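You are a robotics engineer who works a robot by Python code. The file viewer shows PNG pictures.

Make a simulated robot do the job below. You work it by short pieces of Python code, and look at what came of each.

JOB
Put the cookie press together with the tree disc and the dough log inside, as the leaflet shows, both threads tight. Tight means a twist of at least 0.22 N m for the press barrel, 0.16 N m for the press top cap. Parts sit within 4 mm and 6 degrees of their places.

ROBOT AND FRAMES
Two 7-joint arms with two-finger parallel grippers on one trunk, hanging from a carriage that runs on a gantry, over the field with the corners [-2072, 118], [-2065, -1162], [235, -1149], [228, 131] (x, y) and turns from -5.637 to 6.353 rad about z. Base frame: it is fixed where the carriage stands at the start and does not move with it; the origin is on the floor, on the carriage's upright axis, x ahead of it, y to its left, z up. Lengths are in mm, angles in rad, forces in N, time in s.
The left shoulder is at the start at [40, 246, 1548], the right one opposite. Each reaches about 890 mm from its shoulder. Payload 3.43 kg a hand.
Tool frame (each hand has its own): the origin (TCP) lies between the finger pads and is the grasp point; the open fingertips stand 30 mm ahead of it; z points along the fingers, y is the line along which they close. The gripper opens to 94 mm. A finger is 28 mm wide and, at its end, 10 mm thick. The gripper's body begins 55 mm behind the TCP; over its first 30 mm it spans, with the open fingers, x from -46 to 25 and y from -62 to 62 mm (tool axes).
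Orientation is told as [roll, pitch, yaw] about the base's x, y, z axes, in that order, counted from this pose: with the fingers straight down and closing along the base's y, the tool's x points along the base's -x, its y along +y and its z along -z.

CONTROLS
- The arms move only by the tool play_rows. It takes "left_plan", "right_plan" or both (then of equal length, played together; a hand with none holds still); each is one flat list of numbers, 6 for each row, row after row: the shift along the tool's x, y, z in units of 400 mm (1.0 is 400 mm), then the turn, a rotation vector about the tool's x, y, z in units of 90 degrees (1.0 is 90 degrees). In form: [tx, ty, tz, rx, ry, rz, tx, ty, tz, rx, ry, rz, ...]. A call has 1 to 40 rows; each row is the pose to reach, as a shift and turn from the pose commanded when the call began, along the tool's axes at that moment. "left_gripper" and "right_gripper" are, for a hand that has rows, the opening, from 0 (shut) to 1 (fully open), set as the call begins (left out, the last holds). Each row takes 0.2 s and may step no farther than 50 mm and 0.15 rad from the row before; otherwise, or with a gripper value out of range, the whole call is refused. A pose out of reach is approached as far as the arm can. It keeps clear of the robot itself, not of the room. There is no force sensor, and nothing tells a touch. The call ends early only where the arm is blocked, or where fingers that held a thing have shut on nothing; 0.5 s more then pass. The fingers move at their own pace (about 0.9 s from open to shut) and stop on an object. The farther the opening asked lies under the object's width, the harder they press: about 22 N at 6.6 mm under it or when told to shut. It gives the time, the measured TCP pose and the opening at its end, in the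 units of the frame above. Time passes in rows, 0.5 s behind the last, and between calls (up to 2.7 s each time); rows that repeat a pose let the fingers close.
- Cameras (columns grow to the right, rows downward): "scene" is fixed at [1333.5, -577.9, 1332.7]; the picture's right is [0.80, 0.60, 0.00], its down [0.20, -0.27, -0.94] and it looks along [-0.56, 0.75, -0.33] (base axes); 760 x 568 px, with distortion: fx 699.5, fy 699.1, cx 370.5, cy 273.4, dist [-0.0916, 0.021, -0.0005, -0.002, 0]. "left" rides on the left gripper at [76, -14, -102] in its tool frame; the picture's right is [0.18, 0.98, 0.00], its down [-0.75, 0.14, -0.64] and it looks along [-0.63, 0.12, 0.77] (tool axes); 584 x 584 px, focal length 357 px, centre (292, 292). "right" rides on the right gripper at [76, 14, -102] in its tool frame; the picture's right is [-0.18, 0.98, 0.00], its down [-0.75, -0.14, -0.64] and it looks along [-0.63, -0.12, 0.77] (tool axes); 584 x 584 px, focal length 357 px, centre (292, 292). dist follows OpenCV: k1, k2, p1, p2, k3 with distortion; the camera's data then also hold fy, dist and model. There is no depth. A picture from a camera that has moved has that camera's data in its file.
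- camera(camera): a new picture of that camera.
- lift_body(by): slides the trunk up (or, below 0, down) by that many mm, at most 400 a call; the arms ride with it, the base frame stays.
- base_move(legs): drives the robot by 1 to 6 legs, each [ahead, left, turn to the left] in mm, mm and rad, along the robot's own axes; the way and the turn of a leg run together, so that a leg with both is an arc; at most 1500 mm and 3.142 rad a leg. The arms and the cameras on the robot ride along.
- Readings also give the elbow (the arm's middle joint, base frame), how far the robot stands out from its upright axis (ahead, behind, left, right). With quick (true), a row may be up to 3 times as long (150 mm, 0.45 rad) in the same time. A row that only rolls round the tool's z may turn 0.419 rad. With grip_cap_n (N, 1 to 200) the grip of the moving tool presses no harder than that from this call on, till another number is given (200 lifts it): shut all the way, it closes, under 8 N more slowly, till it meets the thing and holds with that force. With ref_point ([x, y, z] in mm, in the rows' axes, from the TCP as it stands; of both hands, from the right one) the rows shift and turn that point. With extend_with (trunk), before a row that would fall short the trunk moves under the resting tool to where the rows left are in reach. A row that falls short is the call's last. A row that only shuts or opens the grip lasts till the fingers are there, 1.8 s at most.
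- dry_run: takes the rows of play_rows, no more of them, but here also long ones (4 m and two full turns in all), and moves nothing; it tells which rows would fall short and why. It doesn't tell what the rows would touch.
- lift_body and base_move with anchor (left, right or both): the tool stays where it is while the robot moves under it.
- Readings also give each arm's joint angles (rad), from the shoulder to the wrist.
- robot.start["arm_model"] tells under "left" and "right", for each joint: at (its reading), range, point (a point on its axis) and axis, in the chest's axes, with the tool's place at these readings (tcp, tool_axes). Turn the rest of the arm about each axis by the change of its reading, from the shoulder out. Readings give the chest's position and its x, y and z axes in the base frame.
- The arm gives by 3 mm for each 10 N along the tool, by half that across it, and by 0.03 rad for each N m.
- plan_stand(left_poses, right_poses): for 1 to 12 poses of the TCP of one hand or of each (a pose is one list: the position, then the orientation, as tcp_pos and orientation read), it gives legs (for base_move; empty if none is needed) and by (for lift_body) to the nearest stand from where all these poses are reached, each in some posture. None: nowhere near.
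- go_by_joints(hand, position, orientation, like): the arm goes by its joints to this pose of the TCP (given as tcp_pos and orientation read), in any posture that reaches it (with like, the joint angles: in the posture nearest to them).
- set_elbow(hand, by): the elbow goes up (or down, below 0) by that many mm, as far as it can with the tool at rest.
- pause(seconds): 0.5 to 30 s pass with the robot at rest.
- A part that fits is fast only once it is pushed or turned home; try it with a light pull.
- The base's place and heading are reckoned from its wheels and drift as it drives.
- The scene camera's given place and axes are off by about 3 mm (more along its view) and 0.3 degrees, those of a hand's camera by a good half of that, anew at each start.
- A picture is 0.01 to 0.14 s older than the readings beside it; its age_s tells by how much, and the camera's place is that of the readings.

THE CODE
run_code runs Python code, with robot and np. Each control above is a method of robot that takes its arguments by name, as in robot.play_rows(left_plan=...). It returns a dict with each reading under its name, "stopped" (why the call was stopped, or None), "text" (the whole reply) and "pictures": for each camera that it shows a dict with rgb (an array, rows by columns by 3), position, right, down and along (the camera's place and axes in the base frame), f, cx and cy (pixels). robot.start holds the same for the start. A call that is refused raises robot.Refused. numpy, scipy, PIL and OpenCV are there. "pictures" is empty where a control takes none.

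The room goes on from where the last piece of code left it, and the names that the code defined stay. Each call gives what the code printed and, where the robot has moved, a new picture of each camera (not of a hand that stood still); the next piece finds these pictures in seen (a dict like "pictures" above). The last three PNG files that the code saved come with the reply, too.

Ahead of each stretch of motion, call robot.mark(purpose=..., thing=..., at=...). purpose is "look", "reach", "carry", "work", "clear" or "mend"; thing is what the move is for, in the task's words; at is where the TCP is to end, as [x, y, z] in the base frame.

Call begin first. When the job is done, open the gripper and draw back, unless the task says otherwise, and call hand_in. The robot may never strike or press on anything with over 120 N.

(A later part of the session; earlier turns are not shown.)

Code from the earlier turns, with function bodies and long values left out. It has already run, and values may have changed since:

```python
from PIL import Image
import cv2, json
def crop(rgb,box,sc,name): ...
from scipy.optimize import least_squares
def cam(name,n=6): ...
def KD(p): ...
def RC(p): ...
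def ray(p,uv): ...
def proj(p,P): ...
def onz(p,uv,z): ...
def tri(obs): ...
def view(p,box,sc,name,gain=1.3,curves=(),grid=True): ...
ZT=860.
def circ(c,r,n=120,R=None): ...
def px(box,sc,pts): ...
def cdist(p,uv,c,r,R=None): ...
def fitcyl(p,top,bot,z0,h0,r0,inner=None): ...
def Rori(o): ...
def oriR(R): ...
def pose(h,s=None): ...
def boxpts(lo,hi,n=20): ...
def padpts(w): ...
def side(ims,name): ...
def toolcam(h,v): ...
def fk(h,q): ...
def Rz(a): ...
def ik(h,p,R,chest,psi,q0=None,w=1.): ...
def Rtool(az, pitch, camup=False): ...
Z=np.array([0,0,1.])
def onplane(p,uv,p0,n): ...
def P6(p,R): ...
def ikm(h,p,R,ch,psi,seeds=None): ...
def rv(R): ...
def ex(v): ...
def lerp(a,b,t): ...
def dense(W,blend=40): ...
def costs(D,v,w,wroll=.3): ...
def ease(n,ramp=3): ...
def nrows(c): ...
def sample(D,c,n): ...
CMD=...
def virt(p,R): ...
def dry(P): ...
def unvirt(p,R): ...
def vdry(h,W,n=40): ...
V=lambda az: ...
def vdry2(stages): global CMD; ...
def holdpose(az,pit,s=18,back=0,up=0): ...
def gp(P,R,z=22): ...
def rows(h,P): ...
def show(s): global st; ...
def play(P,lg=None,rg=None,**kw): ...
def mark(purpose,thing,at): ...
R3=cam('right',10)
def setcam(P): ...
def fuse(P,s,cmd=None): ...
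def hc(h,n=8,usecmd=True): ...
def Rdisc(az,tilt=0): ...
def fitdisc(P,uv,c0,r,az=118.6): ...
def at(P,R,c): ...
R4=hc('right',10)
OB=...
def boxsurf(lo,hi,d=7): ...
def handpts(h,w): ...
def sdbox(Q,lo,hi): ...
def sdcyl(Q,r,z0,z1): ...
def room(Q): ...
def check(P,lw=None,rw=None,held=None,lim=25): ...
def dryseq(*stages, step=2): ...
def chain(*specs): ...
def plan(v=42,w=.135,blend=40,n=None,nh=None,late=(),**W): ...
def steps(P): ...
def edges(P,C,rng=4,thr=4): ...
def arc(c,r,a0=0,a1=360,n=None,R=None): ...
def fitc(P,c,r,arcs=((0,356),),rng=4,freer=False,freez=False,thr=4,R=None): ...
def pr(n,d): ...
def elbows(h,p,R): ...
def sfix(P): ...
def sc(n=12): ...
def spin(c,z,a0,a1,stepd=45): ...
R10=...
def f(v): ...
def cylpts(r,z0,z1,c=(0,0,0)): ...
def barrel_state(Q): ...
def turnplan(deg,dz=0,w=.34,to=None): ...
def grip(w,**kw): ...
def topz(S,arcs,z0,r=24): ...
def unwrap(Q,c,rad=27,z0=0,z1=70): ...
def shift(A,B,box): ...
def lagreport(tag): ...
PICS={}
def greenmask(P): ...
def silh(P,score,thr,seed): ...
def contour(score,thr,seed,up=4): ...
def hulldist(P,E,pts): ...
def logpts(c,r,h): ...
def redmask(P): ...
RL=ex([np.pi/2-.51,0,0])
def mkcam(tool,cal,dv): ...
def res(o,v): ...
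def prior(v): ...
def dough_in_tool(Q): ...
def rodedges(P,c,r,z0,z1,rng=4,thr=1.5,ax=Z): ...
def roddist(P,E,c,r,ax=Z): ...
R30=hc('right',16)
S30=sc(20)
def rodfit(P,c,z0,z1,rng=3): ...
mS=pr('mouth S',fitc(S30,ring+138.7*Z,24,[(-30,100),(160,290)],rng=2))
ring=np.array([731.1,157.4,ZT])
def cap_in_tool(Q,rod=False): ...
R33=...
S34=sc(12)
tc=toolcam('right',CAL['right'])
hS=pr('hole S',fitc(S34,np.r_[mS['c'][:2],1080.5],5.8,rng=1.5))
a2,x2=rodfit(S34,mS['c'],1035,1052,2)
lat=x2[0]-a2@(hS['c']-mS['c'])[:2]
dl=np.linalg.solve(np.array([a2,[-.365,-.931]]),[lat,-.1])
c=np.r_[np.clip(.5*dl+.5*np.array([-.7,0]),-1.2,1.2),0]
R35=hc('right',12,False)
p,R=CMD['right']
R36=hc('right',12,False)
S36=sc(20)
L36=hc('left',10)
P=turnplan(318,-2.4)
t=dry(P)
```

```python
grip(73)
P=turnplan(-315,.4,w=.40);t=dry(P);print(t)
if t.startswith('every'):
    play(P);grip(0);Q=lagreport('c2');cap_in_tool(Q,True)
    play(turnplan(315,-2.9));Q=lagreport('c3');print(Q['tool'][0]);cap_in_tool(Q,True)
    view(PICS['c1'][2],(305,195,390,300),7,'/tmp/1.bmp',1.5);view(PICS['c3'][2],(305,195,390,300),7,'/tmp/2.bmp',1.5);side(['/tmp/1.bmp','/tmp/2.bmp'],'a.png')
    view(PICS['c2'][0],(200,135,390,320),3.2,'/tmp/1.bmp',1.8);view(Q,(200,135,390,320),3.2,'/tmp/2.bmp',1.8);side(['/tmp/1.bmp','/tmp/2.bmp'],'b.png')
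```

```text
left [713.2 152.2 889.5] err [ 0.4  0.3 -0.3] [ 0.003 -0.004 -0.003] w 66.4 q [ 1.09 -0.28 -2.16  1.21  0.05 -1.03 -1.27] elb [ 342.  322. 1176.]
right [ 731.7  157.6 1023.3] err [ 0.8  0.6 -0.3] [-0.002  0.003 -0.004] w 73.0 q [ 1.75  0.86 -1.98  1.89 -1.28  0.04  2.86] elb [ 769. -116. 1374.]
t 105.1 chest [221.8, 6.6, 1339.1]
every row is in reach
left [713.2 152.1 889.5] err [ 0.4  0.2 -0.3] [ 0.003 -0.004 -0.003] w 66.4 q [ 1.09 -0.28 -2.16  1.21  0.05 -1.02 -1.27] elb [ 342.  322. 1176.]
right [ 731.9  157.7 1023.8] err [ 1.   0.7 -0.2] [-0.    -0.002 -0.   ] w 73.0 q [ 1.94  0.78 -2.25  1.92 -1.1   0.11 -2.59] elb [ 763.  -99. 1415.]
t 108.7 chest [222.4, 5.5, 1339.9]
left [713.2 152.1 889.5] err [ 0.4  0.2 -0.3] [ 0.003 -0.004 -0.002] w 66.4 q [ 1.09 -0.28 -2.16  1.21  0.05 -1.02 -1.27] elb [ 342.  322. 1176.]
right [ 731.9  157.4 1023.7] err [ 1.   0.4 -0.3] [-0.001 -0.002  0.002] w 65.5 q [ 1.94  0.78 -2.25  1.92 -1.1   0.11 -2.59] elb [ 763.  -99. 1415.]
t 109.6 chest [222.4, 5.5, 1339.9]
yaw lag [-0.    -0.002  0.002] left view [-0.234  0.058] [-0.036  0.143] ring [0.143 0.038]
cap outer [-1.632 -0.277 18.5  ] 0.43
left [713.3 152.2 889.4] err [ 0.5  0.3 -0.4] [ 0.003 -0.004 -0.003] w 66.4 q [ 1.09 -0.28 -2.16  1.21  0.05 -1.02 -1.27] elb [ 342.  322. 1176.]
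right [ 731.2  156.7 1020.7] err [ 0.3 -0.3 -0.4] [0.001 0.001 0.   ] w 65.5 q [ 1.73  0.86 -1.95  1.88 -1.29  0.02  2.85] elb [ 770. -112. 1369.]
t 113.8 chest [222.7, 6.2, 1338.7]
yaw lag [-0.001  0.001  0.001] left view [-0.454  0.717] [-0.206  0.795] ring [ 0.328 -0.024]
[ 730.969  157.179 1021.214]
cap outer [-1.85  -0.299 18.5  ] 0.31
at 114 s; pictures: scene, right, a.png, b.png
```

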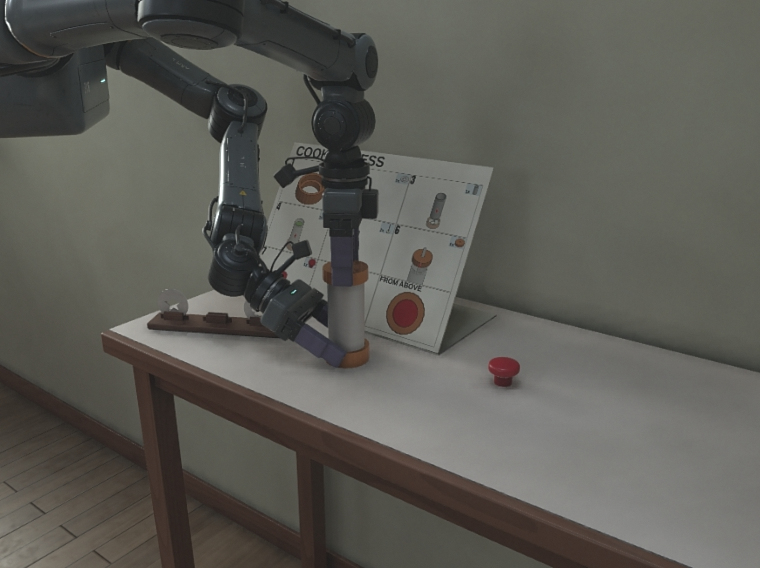

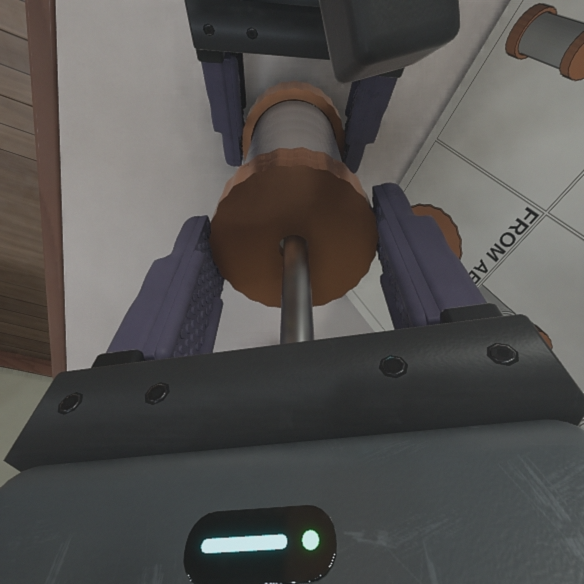

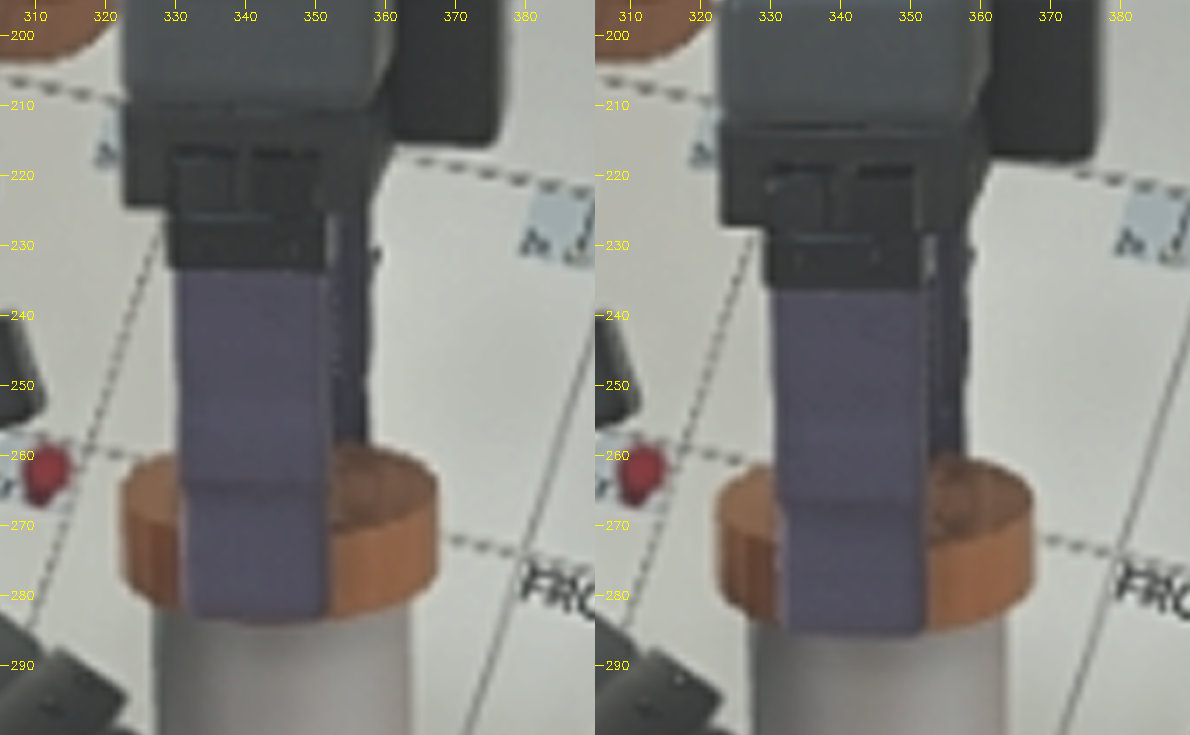

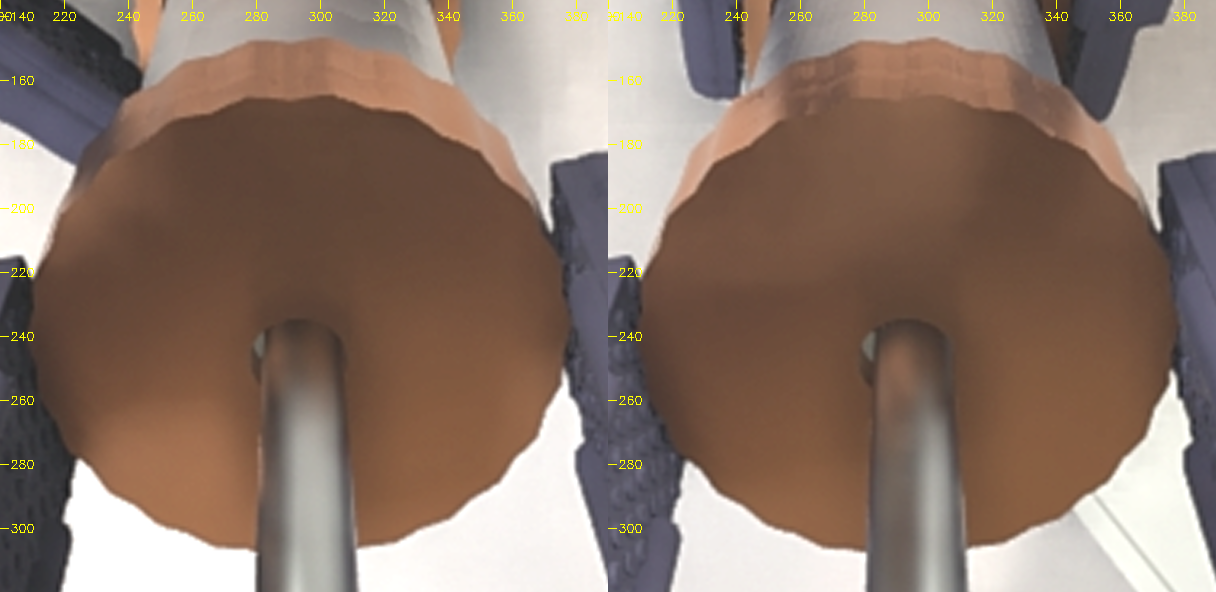

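```python
grip(73)
P=turnplan(-150,1.2,w=.40);t=dry(P);print(t)
if t.startswith('every'):
    play(P);grip(0);Q=lagreport('c4');cap_in_tool(Q,True)
    play(turnplan(88,-.7,w=.22));Q=lagreport('c5');print(Q['tool'][0]);cap_in_tool(Q,True)
    view(PICS['c4'][0],(200,135,390,320),3.2,'/tmp/1.bmp',1.8);view(Q,(200,135,390,320),3.2,'/tmp/2.bmp',1.8);side(['/tmp/1.bmp','/tmp/2.bmp'],'b.png')
```

```text
left [713.3 152.2 889.4] err [ 0.5  0.3 -0.4] [ 0.003 -0.004 -0.002] w 66.4 q [ 1.09 -0.28 -2.16  1.21  0.05 -1.03 -1.27] elb [ 342.  322. 1176.]
right [ 732.6  155.9 1019.9] err [ 1.7 -1.1 -1.2] [0.001 0.001 0.   ] w 73.3 q [ 1.73  0.86 -1.95  1.88 -1.29  0.02  2.85] elb [ 769. -112. 1366.]
t 114.6 chest [222.7, 6.2, 1338.6]
every row is in reach
left [713.3 152.1 889.4] err [ 0.5  0.2 -0.4] [ 0.003 -0.004 -0.003] w 66.4 q [ 1.09 -0.28 -2.16  1.21  0.05 -1.02 -1.27] elb [ 342.  322. 1176.]
right [ 731.3  157.6 1021.6] err [ 0.4  0.6 -0.7] [-0.004  0.001 -0.   ] w 73.3 q [ 1.89  0.8  -2.18  1.91 -1.15  0.09  0.27] elb [ 764. -102. 1403.]
t 116.9 chest [222.7, 6.2, 1339.1]
left [713.3 152.1 889.5] err [ 0.5  0.2 -0.3] [ 0.003 -0.004 -0.002] w 66.4 q [ 1.09 -0.28 -2.16  1.21  0.05 -1.02 -1.27] elb [ 342.  322. 1176.]
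right [ 731.1  157.7 1021.6] err [ 0.2  0.7 -0.7] [-0.004 -0.001  0.002] w 64.5 q [ 1.89  0.8  -2.18  1.91 -1.15  0.09  0.27] elb [ 764. -102. 1403.]
t 117.9 chest [222.7, 6.2, 1339.2]
yaw lag [-0.004 -0.002  0.003] left view [-0.329  0.291] [-0.108  0.346] ring [0.237 0.006]
cap outer [-1.985 -0.17  18.5  ] 0.28
left [713.2 152.5 889.5] err [ 0.4  0.6 -0.3] [ 0.004 -0.004 -0.008] w 66.4 q [ 1.09 -0.28 -2.17  1.21  0.05 -1.02 -1.27] elb [ 342.  323. 1177.]
right [ 730.3  156.  1021.6] err [-0.6 -1.   0. ] [-0.003 -0.     0.005] w 64.1 q [ 1.79  0.84 -2.04  1.89 -1.24  0.04  1.78] elb [ 767. -111. 1385.]
t 120.2 chest [222.8, 7.2, 1339.8]
yaw lag [-0.004 -0.001  0.005] left view [-1.381  1.589] [-0.15   2.144] ring [-0.512 -0.043]
[ 730.322  156.493 1021.733]
cap outer [-1.423 -0.053 18.5  ] 0.32
at 120 s; pictures: scene, right, b.png
```

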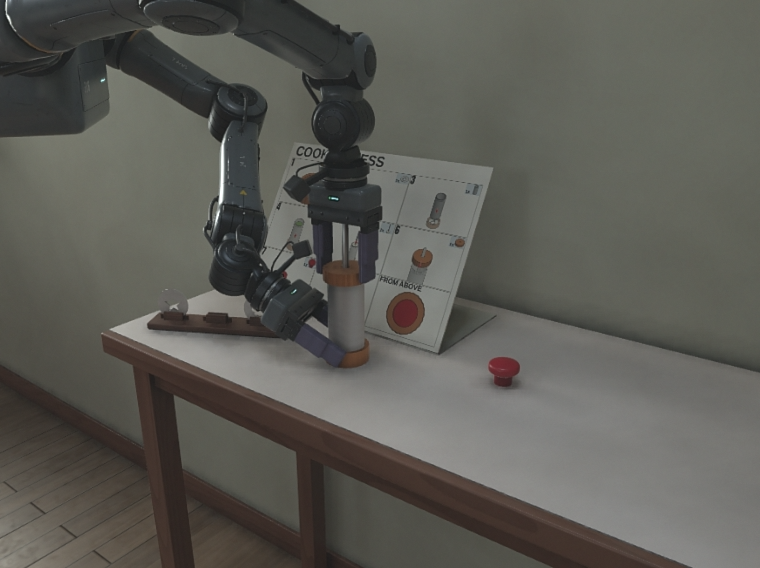

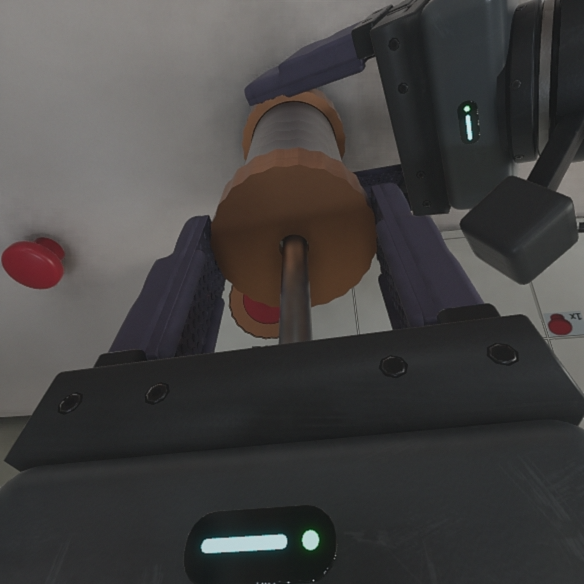

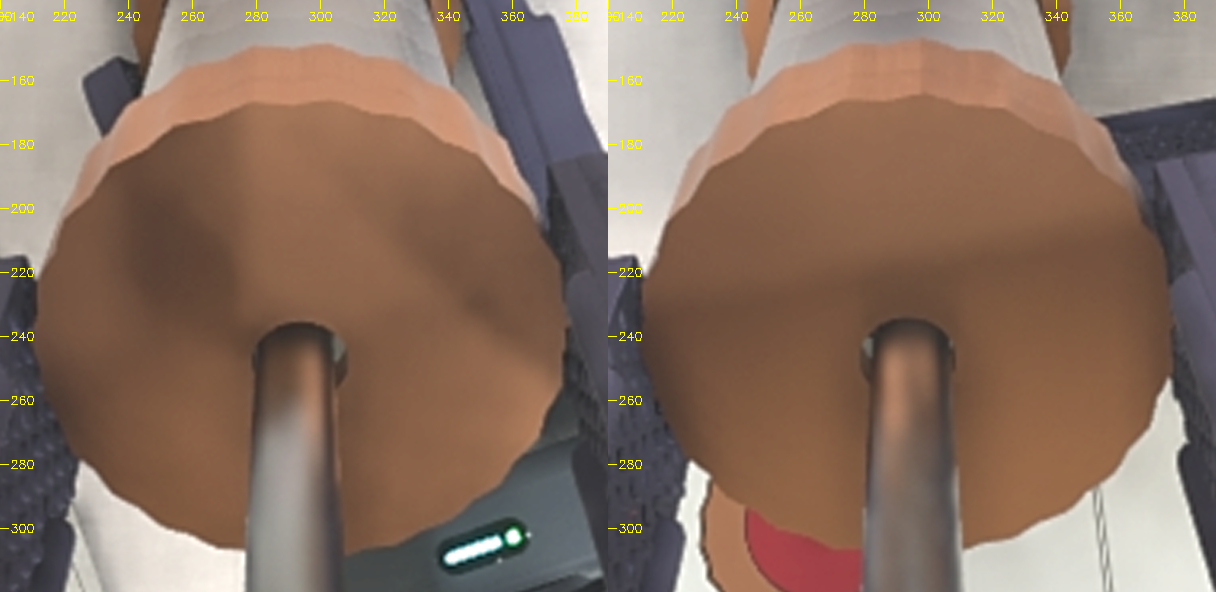

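```python
play(turnplan(10,0,w=.08));Q=lagreport('c6');cap_in_tool(Q,True)
view(PICS['c5'][0],(200,135,390,320),3.2,'/tmp/1.bmp',1.8);view(Q,(200,135,390,320),3.2,'/tmp/2.bmp',1.8);side(['/tmp/1.bmp','/tmp/2.bmp'],'b.png')
view(R30,(158,160,222,220),9,'/tmp/1.bmp',1.8);view(S30,(478,346,530,396),11,'/tmp/2.bmp',1.5);side(['/tmp/1.bmp','/tmp/2.bmp'],'a.png')
view(R3,(40,175,115,275),8,'/tmp/1.bmp',2);view(R4,(0,232,90,335),7,'/tmp/2.bmp',2);side(['/tmp/1.bmp','/tmp/2.bmp'],'c.png')
```

```text
left [713.2 152.5 889.5] err [ 0.4  0.6 -0.3] [ 0.003 -0.003 -0.011] w 66.4 q [ 1.09 -0.28 -2.17  1.21  0.05 -1.01 -1.27] elb [ 342.  323. 1177.]
right [ 731.7  158.2 1021.3] err [ 0.8  1.2 -0.3] [-0.002  0.     0.013] w 65.3 q [ 1.78  0.84 -2.02  1.89 -1.25  0.04  1.94] elb [ 766. -111. 1378.]
t 121.7 chest [222.8, 7.2, 1339.8]
yaw lag [-0.003  0.     0.013] left view [-2.207  2.075] [-0.486  2.836] ring [-0.444 -0.077]
cap outer [-0.286 -0.298 18.5  ] 0.28
at 122 s; pictures: scene, right, b.png, a.png, c.png
```

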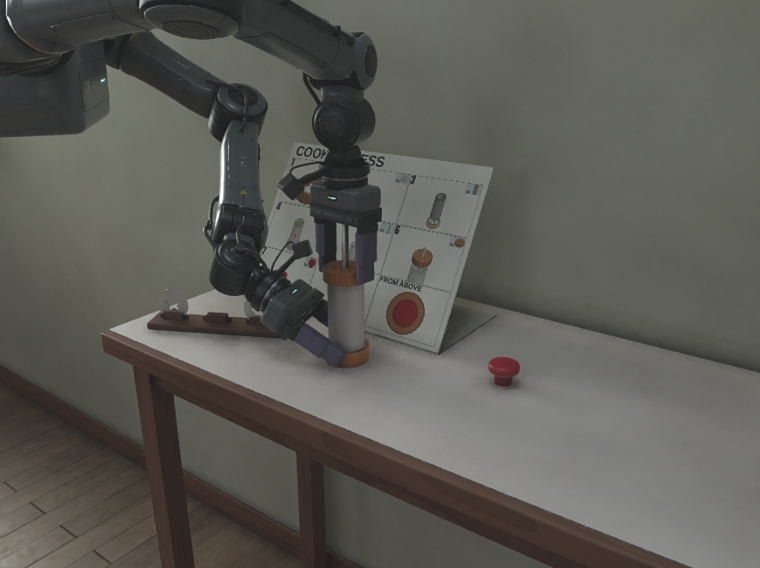

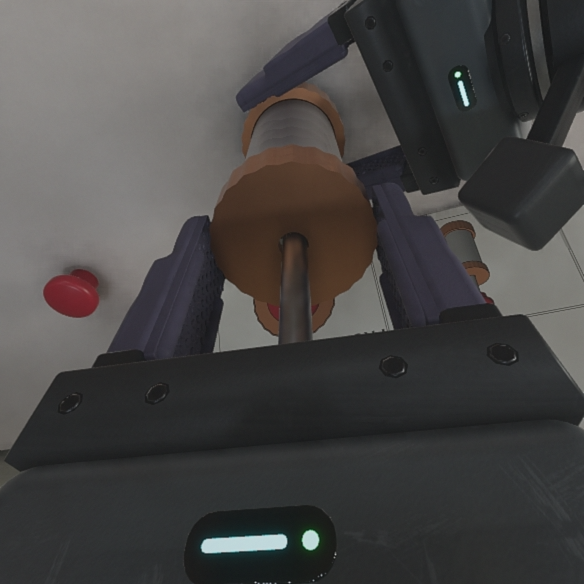

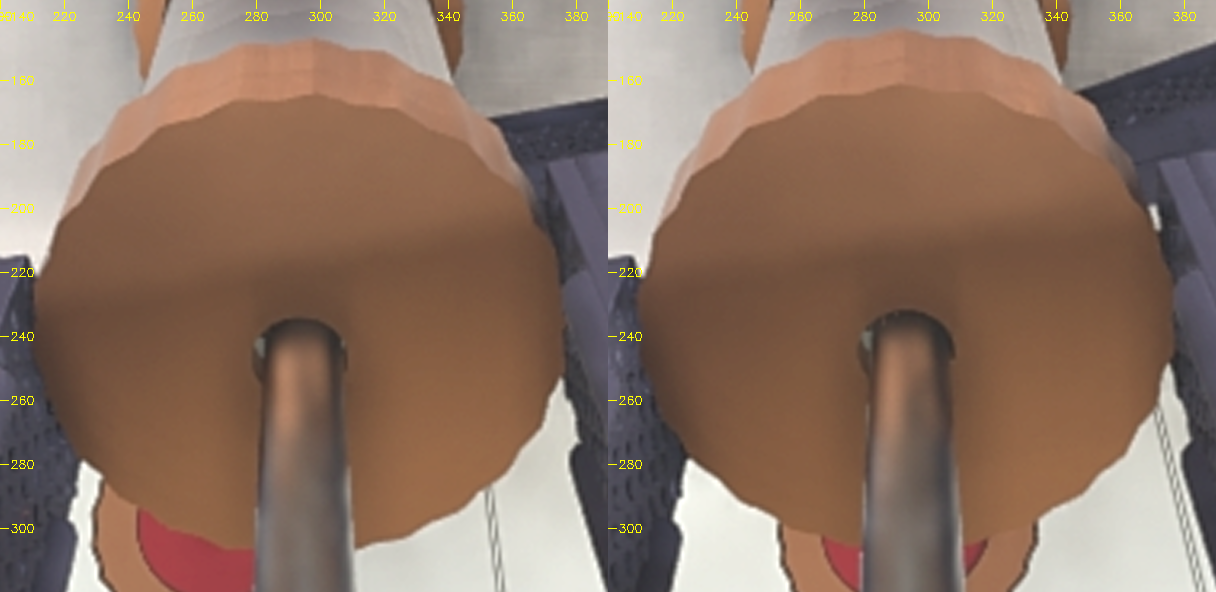

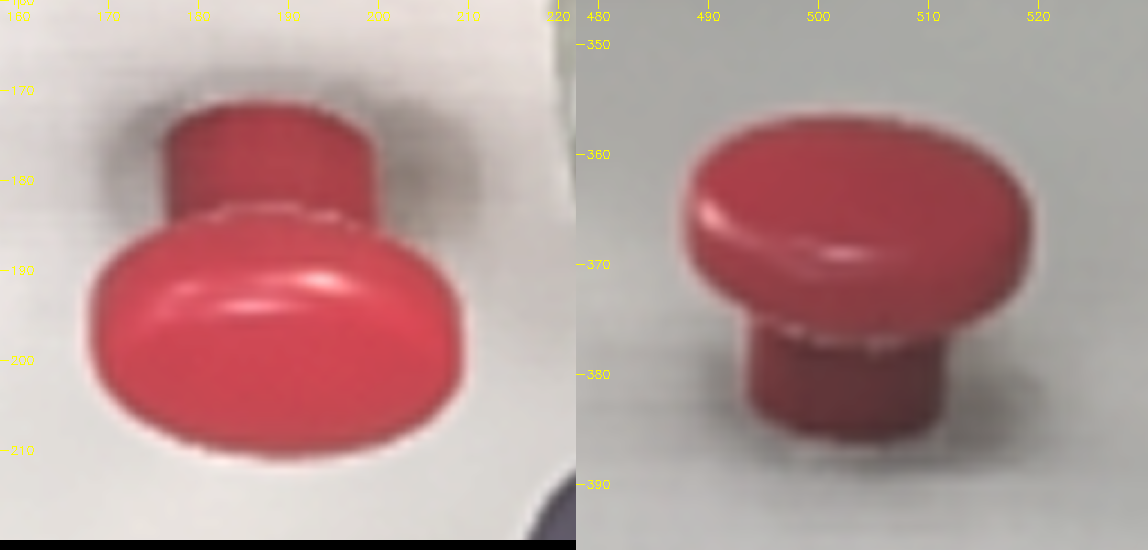

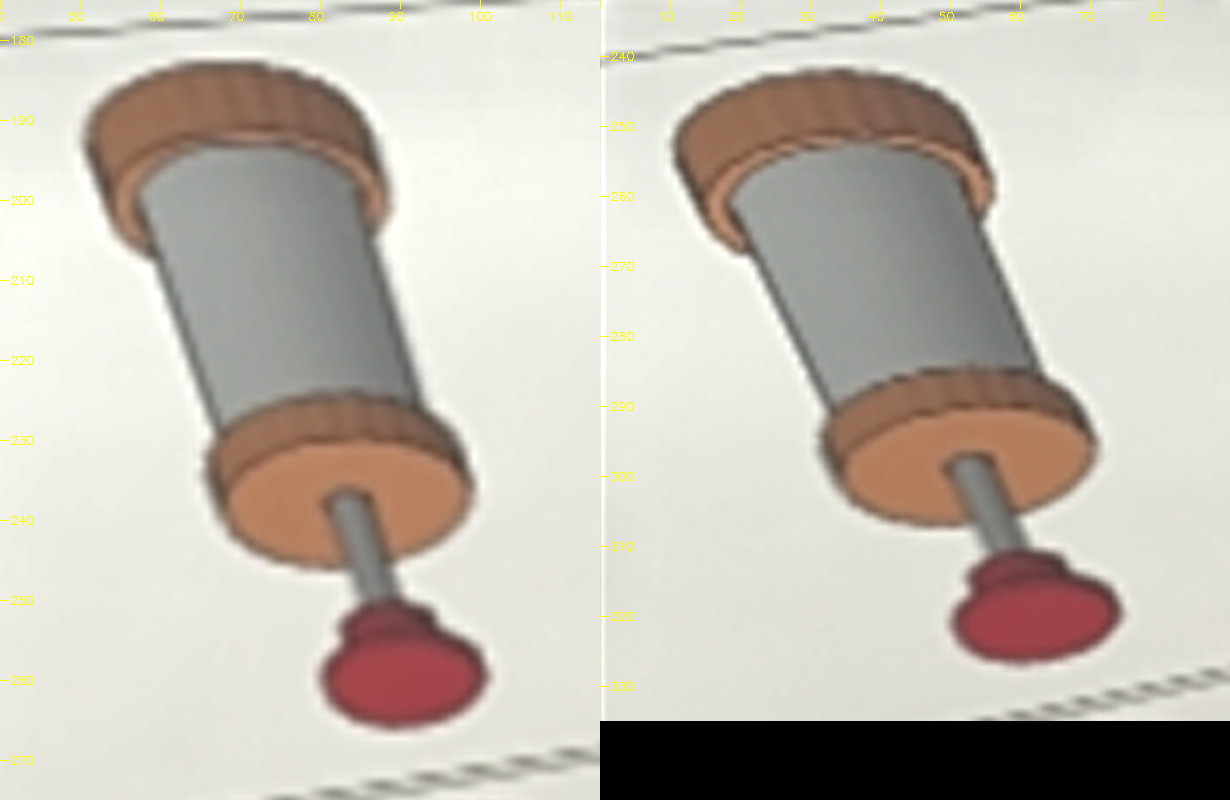

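```python
mark('clear','press top cap',CMD['right'][0]);grip(73);Q=lagreport('c7')
KN=OB['knob'][0]
print(tri([(R30,px((158,160),9,(277,335))),(PICS['c6'][0],(71,296)),(R10,(53,76)),(S30,(503.6,366.7))]))
KN=np.r_[tri([(R30,px((158,160),9,(277,335))),(PICS['c6'][0],(71,296)),(R10,(53,76)),(S30,(503.6,366.7))])[0][:2],ZT];OB['knob'][0]=KN
OB['cap']=[ring+126.5*Z,32.5,18]
A=dict(blend=[30,70],right=[(ring+262*Z,V(80)),(KN+[-25,-8,200],V(72)),(KN+75*Z,V(70))])
Ps=chain(A,dict(right=[(KN+45*Z,V(70))]),dict(right=[(KN+120*Z,V(70)),(ring+[60,15,285],V(70)),(ring+262*Z,V(70))]),dict(right=[(ring+225*Z,V(70))]))
check(Ps[0],rw=60,lim=40);t=dry(Ps[0]);print(t);dryseq(*Ps)
# leaflet, flattened
g=np.stack(np.meshgrid(np.arange(560,700,.15),np.arange(100,0,-.15)),-1);Pw=np.array([0,247,860])+g[...,:1]*[1,0,0]+g[...,1:]*RL[:,1]
setcam(R4);uv=proj(R4,Pw.reshape(-1,3)).reshape(g.shape).astype(np.float32)
Image.fromarray(np.clip(cv2.remap(R4['rgb'],uv[...,0],uv[...,1],cv2.INTER_CUBIC)*2.,0,255).astype(np.uint8)).save('a.png')
```

```text
left [713.4 152.3 889.5] err [ 0.6  0.4 -0.3] [ 0.003 -0.003  0.003] w 66.4 q [ 1.08 -0.29 -2.16  1.2   0.05 -1.02 -1.27] elb [ 342.  323. 1176.]
right [ 732.   157.8 1021.3] err [ 1.1  0.8 -0.3] [-0.001  0.001  0.003] w 73.1 q [ 1.78  0.84 -2.02  1.89 -1.25  0.04  1.95] elb [ 768. -113. 1375.]
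t 122.5 chest [222.8, 7.1, 1339.8]
yaw lag [-0.002  0.002  0.003] left view [0.133 0.2  ] [0.133 0.323] ring [-0.461 -0.05 ]
(array([955.849, 228.215, 883.447]), [array([ 0.1, -0.4]), array([-0.3,  1.2]), array([1.4, 1.5]), array([0.3, 0.3])])
12 rows; {('right', 'knob'): (14.4, 12), ('right', 'barrel'): (7.1, 1), ('right', 'rod'): (8.1, 4), ('right', 'cap'): (1.1, 1), ('hands',): (15.8, 1)}
every row is in reach
right hand would fall short: 8-8 (row 8: joint 3 at its end (1 is at the shoulder); short by 12.0 mm and 0.0 rad; another posture of the arm reaches the last pose)
   at [956. 228. 905.] [ 0.  0. -1.]
at 123 s; pictures: scene, right, a.png
```

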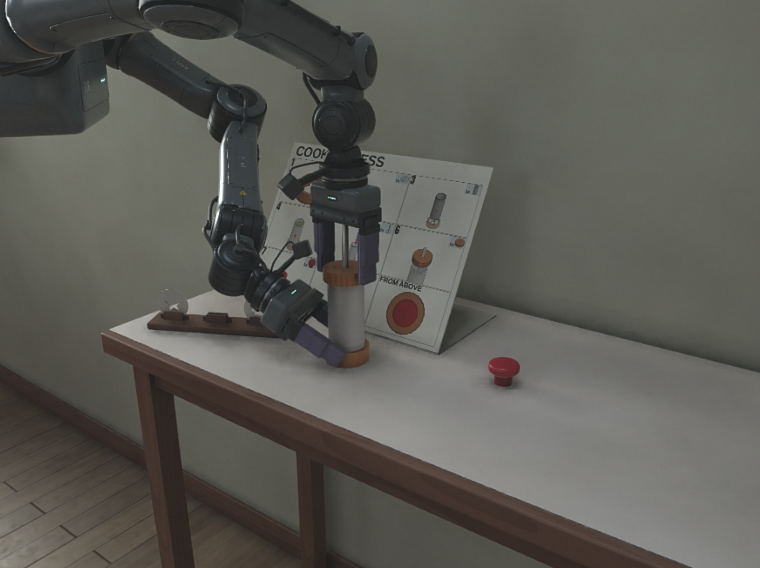

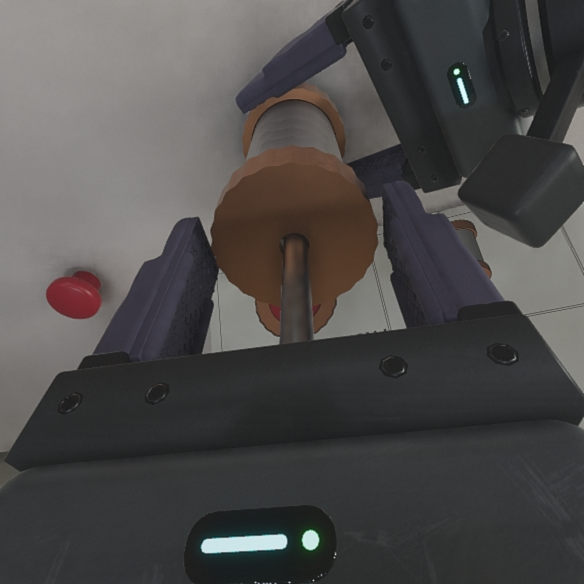

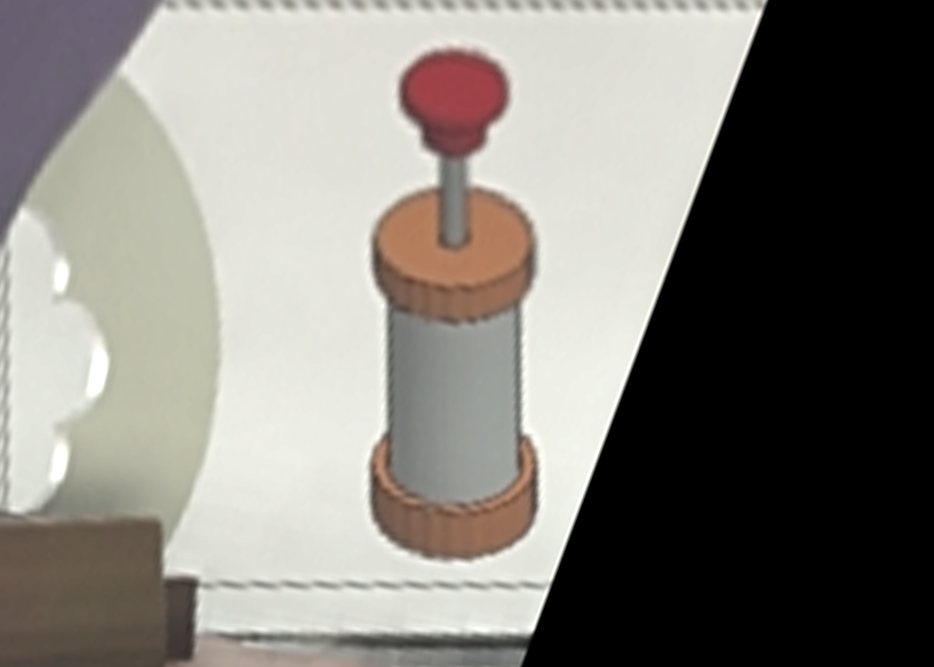

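```python
Rk=Rtool(62,77);cK=np.array([0,0,19.]);g=at(KN+24.5*Z,Rk,cK)
A=dict(blend=[22,70],right=[(ring+270*Z,V(80)),(g[0]+[-40,-10,185],Rtool(66,79)),(g[0]+28*Z,Rk)])
Rk2=Rtool(72,77)
Ps=chain(A,dict(right=[g]),dict(right=[(g[0]+80*Z,Rk),at(ring+[60,15,265],Rk2,cK),at(ring+242*Z,Rk2,cK)]),dict(right=[at(ring+210*Z,Rk2,cK)]))
check(Ps[0],rw=73,lim=40);t=dry(Ps[0]);print(t);dryseq(*Ps);print([(p-ring).round() for p,R in Ps[0]['right']])
if t.startswith('every'):
    mark('reach','knob',g[0]);play(Ps[0])
    R40=hc('right',12);S40=sc(24)
    view(S40,(305,195,390,300),8,'a.png',1.5)
```

```text
13 rows; {('right', 'table'): (38.6, 13), ('right', 'knob'): (16.4, 13), ('right', 'barrel'): (10.6, 1), ('right', 'rod'): (17.5, 1), ('right', 'cap'): (3.9, 1), ('hands',): (9.9, 1)}
every row is in reach
every row is in reach
[array([ -0.,  -0., 175.]), array([ -0.,  -0., 202.]), array([ -0.,  -0., 242.]), array([ 21.,   7., 265.]), array([ 59.,  18., 256.]), array([ 96.,  30., 248.]), array([134.,  42., 238.]), array([167.,  52., 218.]), array([190.,  59., 187.]), array([203.,  62., 149.]), array([213.,  65., 110.]), array([219.,  66.,  84.]), array([223.,  67.,  71.])]
left [713.3 152.2 889.5] err [ 0.5  0.3 -0.3] [ 0.002 -0.004  0.001] w 66.4 q [ 1.09 -0.28 -2.16  1.21  0.05 -1.02 -1.27] elb [ 340.  324. 1176.]
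right [955.  223.4 930.3] err [ 1.2 -1.  -0.7] [-0.004 -0.001 -0.004] w 73.1 q [ 1.52  0.6  -2.14  0.9  -0.83  0.28  1.79] elb [ 753.  -27. 1310.]
t 125.6 chest [222.8, 7.1, 1339.6]
at 126 s; pictures: scene, right, a.png
```

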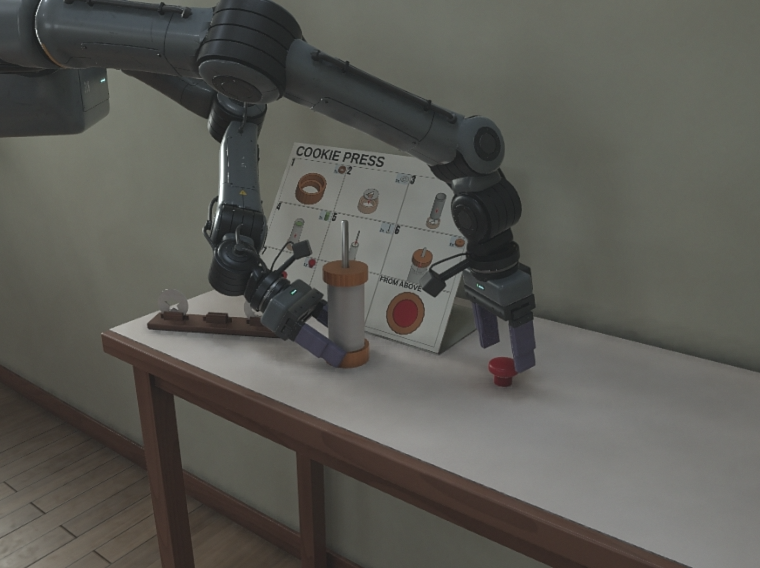

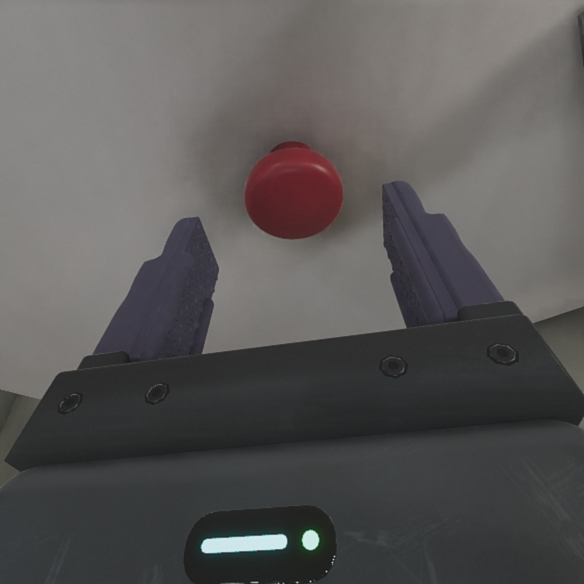

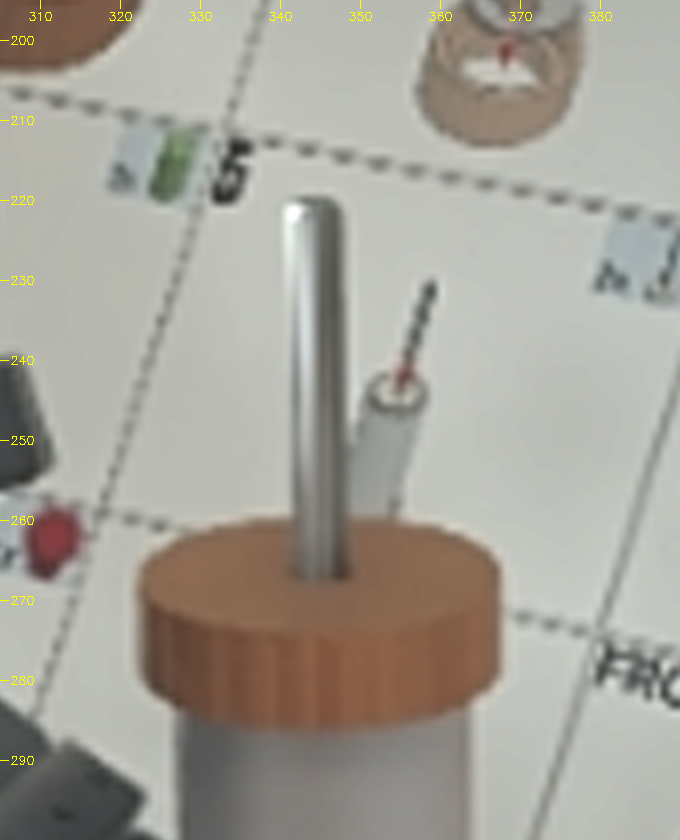

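```python
def redsc(P):
    im=P['rgb'].astype(float);return (im[...,0]-im[...,1])/(im.sum(2)+20)
def headpts(Rr,rho,h):
    return np.vstack([circ([0,0,h+rho*np.sin(a)],Rr-rho+rho*np.cos(a),72) for a in np.radians(np.arange(-90,91,15))])
def headedges(P,pts,keep=None,rng=3):
    uv=proj(P,pts);H=cv2.convexHull(uv.astype(np.float32),returnPoints=False)[:,0];E=edges(P,pts[H],rng,2.5);return E
hp=headpts(21.8,6.5,24.5)
Es=[(P,headedges(P,hp+KN,rng=4)) for P in(R40,R30,S30,PICS['c7'][0])]
def f(v):
    hp=headpts(*v[:3]);o=[hulldist(P,E,hp+[v[3+2*i],v[4+2*i],ZT]) for i,(P,E) in enumerate(Es)]
    xy=v[3:].reshape(-1,2);return np.concatenate(o+[((xy-xy[0])/1.2).ravel(),[(v[2]-24.5)/.7]])
s=least_squares(f,np.r_[21.8,6.5,24.5,np.tile(KN[:2],4)],loss='cauchy',f_scale=.5);print(s.x,np.median(np.abs(s.fun)))
HP=s.x[:3];kc=np.r_[s.x[3:5],ZT]
d=pr('stem',fitc(R40,kc+.5*Z,12.5,[(190,275)],rng=3,thr=2))
view(R40,(235,128,355,248),7,'a.png',1.6,[Es[0][1],d['E']])
p,R=R40['tool'];mv=kc+HP[2]*Z-(p+R@cK);print(mv)
if np.linalg.norm(mv[:2])<5 and -32<mv[2]<-24:
    play(plan(v=14,right=[(CMD['right'][0]+mv,Rk)]),rg=54);R41=hc('right',10)
    grip(0,grip_cap_n=200);R42=hc('right',10);S42=sc()
    view(R41,(215,165,375,315),4,'/tmp/1.bmp',1.8);view(R42,(215,165,375,315),4,'/tmp/2.bmp',1.8);side(['/tmp/1.bmp','/tmp/2.bmp'],'b.png')
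```

```text
[ 21.881   8.681  23.875 955.355 227.646 956.32  228.565 955.502 227.771 954.029 227.374] 0.19859633591092046
stem {'c': array([954.813, 227.088, 860.5  ]), 'r': np.float64(12.5), 'res': 0.08, 'n': 21}
[ -1.295  -0.201 -28.469]
left [713.3 152.1 889.5] err [ 0.5  0.2 -0.3] [ 0.003 -0.003  0.001] w 66.4 q [ 1.09 -0.28 -2.16  1.21  0.05 -1.02 -1.27] elb [ 340.  324. 1176.]
right [952.5 224.3 902.1] err [-0.   0.1 -0.4] [-0.004 -0.001 -0.001] w 54.3 q [ 1.46  0.56 -2.14  0.84 -0.79  0.28  1.78] elb [ 748.  -20. 1288.]
t 127.1 chest [222.8, 7.1, 1339.6]
left [713.3 152.1 889.5] err [ 0.5  0.2 -0.3] [ 0.003 -0.003  0.001] w 66.4 q [ 1.09 -0.28 -2.16  1.21  0.05 -1.02 -1.27] elb [ 340.  324. 1176.]
right [952.5 224.2 902.2] err [-0.  -0.  -0.3] [-0.004 -0.001 -0.001] w 42.1 q [ 1.46  0.57 -2.14  0.84 -0.79  0.28  1.78] elb [ 748.  -22. 1291.]
t 128.2 chest [222.8, 7.1, 1339.6]
at 128 s; pictures: scene, right, a.png, b.png
```

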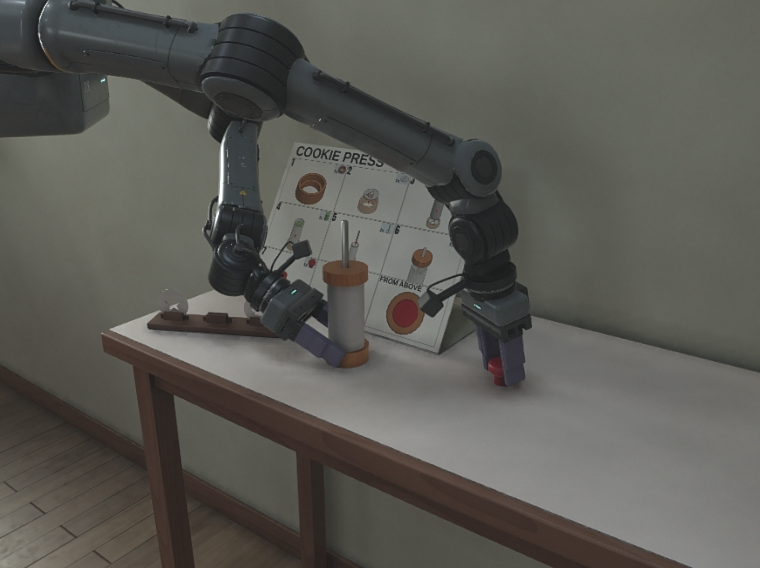

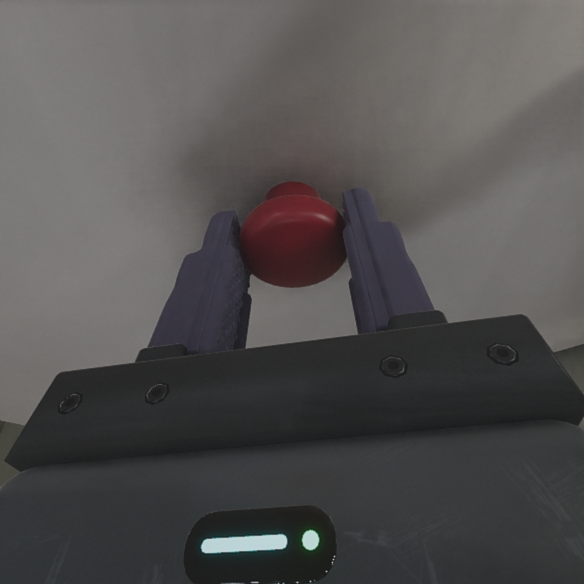

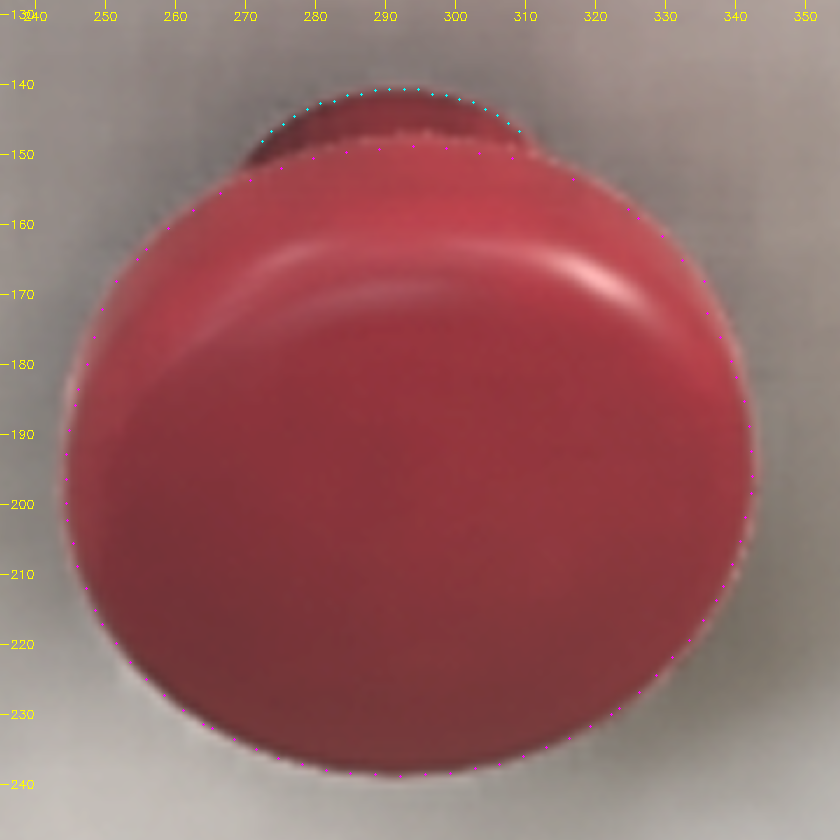

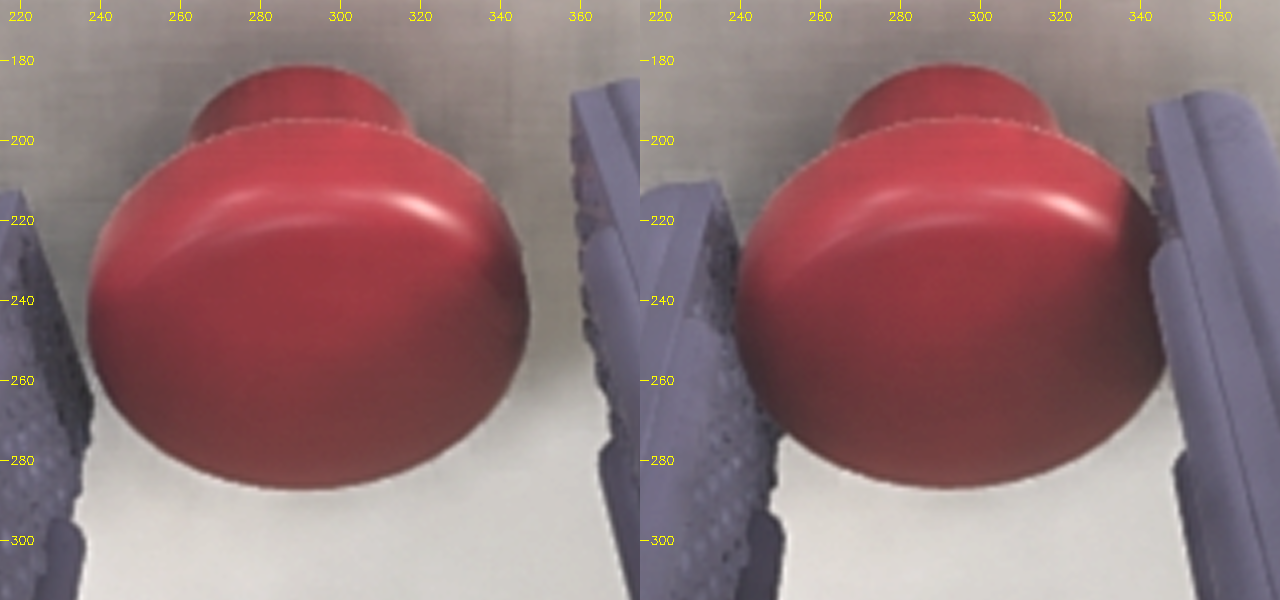

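```python
p,R=R42['tool']
d=pr('stem',fitc(R42,kc+.5*Z,12.5,[(175,290)],rng=3,thr=2,freer=True));RS=d['r'];kb=R.T@(np.r_[d['c'][:2],ZT]-p);print(kb,cK+Rk.T@[0,0,-HP[2]])
OB.pop('knob');Rk2=Rtool(84,77)
tgt=at(np.r_[730.8,157.4,1076.5],Rk2,kb)
A=dict(blend=[40,50,14],right=[(CMD['right'][0]+80*Z,Rk),(tgt[0]+[70,20,22],Rk2),(tgt[0]+18*Z,Rk2),tgt])
Ps=chain(A,dict(right=[(tgt[0]-35*Z,Rk2)]));dryseq(*Ps)
check(Ps[0],held=np.vstack([cylpts(12.5,0,16),cylpts(3,0,1),cylpts(22,16,32)])@Rk+kb,lim=40);t=dry(Ps[0]);print(t)
if t.startswith('every'):
    mark('carry','knob',tgt[0]-18*Z);play(Ps[0])
    R43=hc('right',16);S43=sc(24)
    view(R43,(215,80,375,300),4.5,'a.png',1.8);view(S43,(315,180,380,280),10,'b.png',1.5)
```

```text
stem {'c': array([954.413, 228.081, 860.5  ]), 'r': np.float64(12.67), 'res': 0.09, 'n': 28}
[ 5.46   0.192 42.685] [ 5.371  0.    42.263]
every row is in reach
12 rows; {('right', 'table'): (23.0, 1), ('right', 'rod'): (22.9, 12), ('held', 'table'): (12.5, 1), ('held', 'rod'): (4.0, 12)}
every row is in reach
left [713.2 152.2 889.5] err [ 0.4  0.3 -0.3] [ 0.003 -0.003  0.001] w 66.4 q [ 1.09 -0.28 -2.16  1.21  0.05 -1.02 -1.27] elb [ 340.  324. 1176.]
right [ 731.2  152.7 1119.6] err [ 0.7 -0.4  0.3] [ 0.002 -0.005 -0.   ] w 42.1 q [ 2.05  1.04 -2.03  2.11 -1.21  0.09  1.98] elb [ 758. -188. 1417.]
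t 131.1 chest [222.7, 7.1, 1339.5]
at 131 s; pictures: scene, right, a.png, b.png
```

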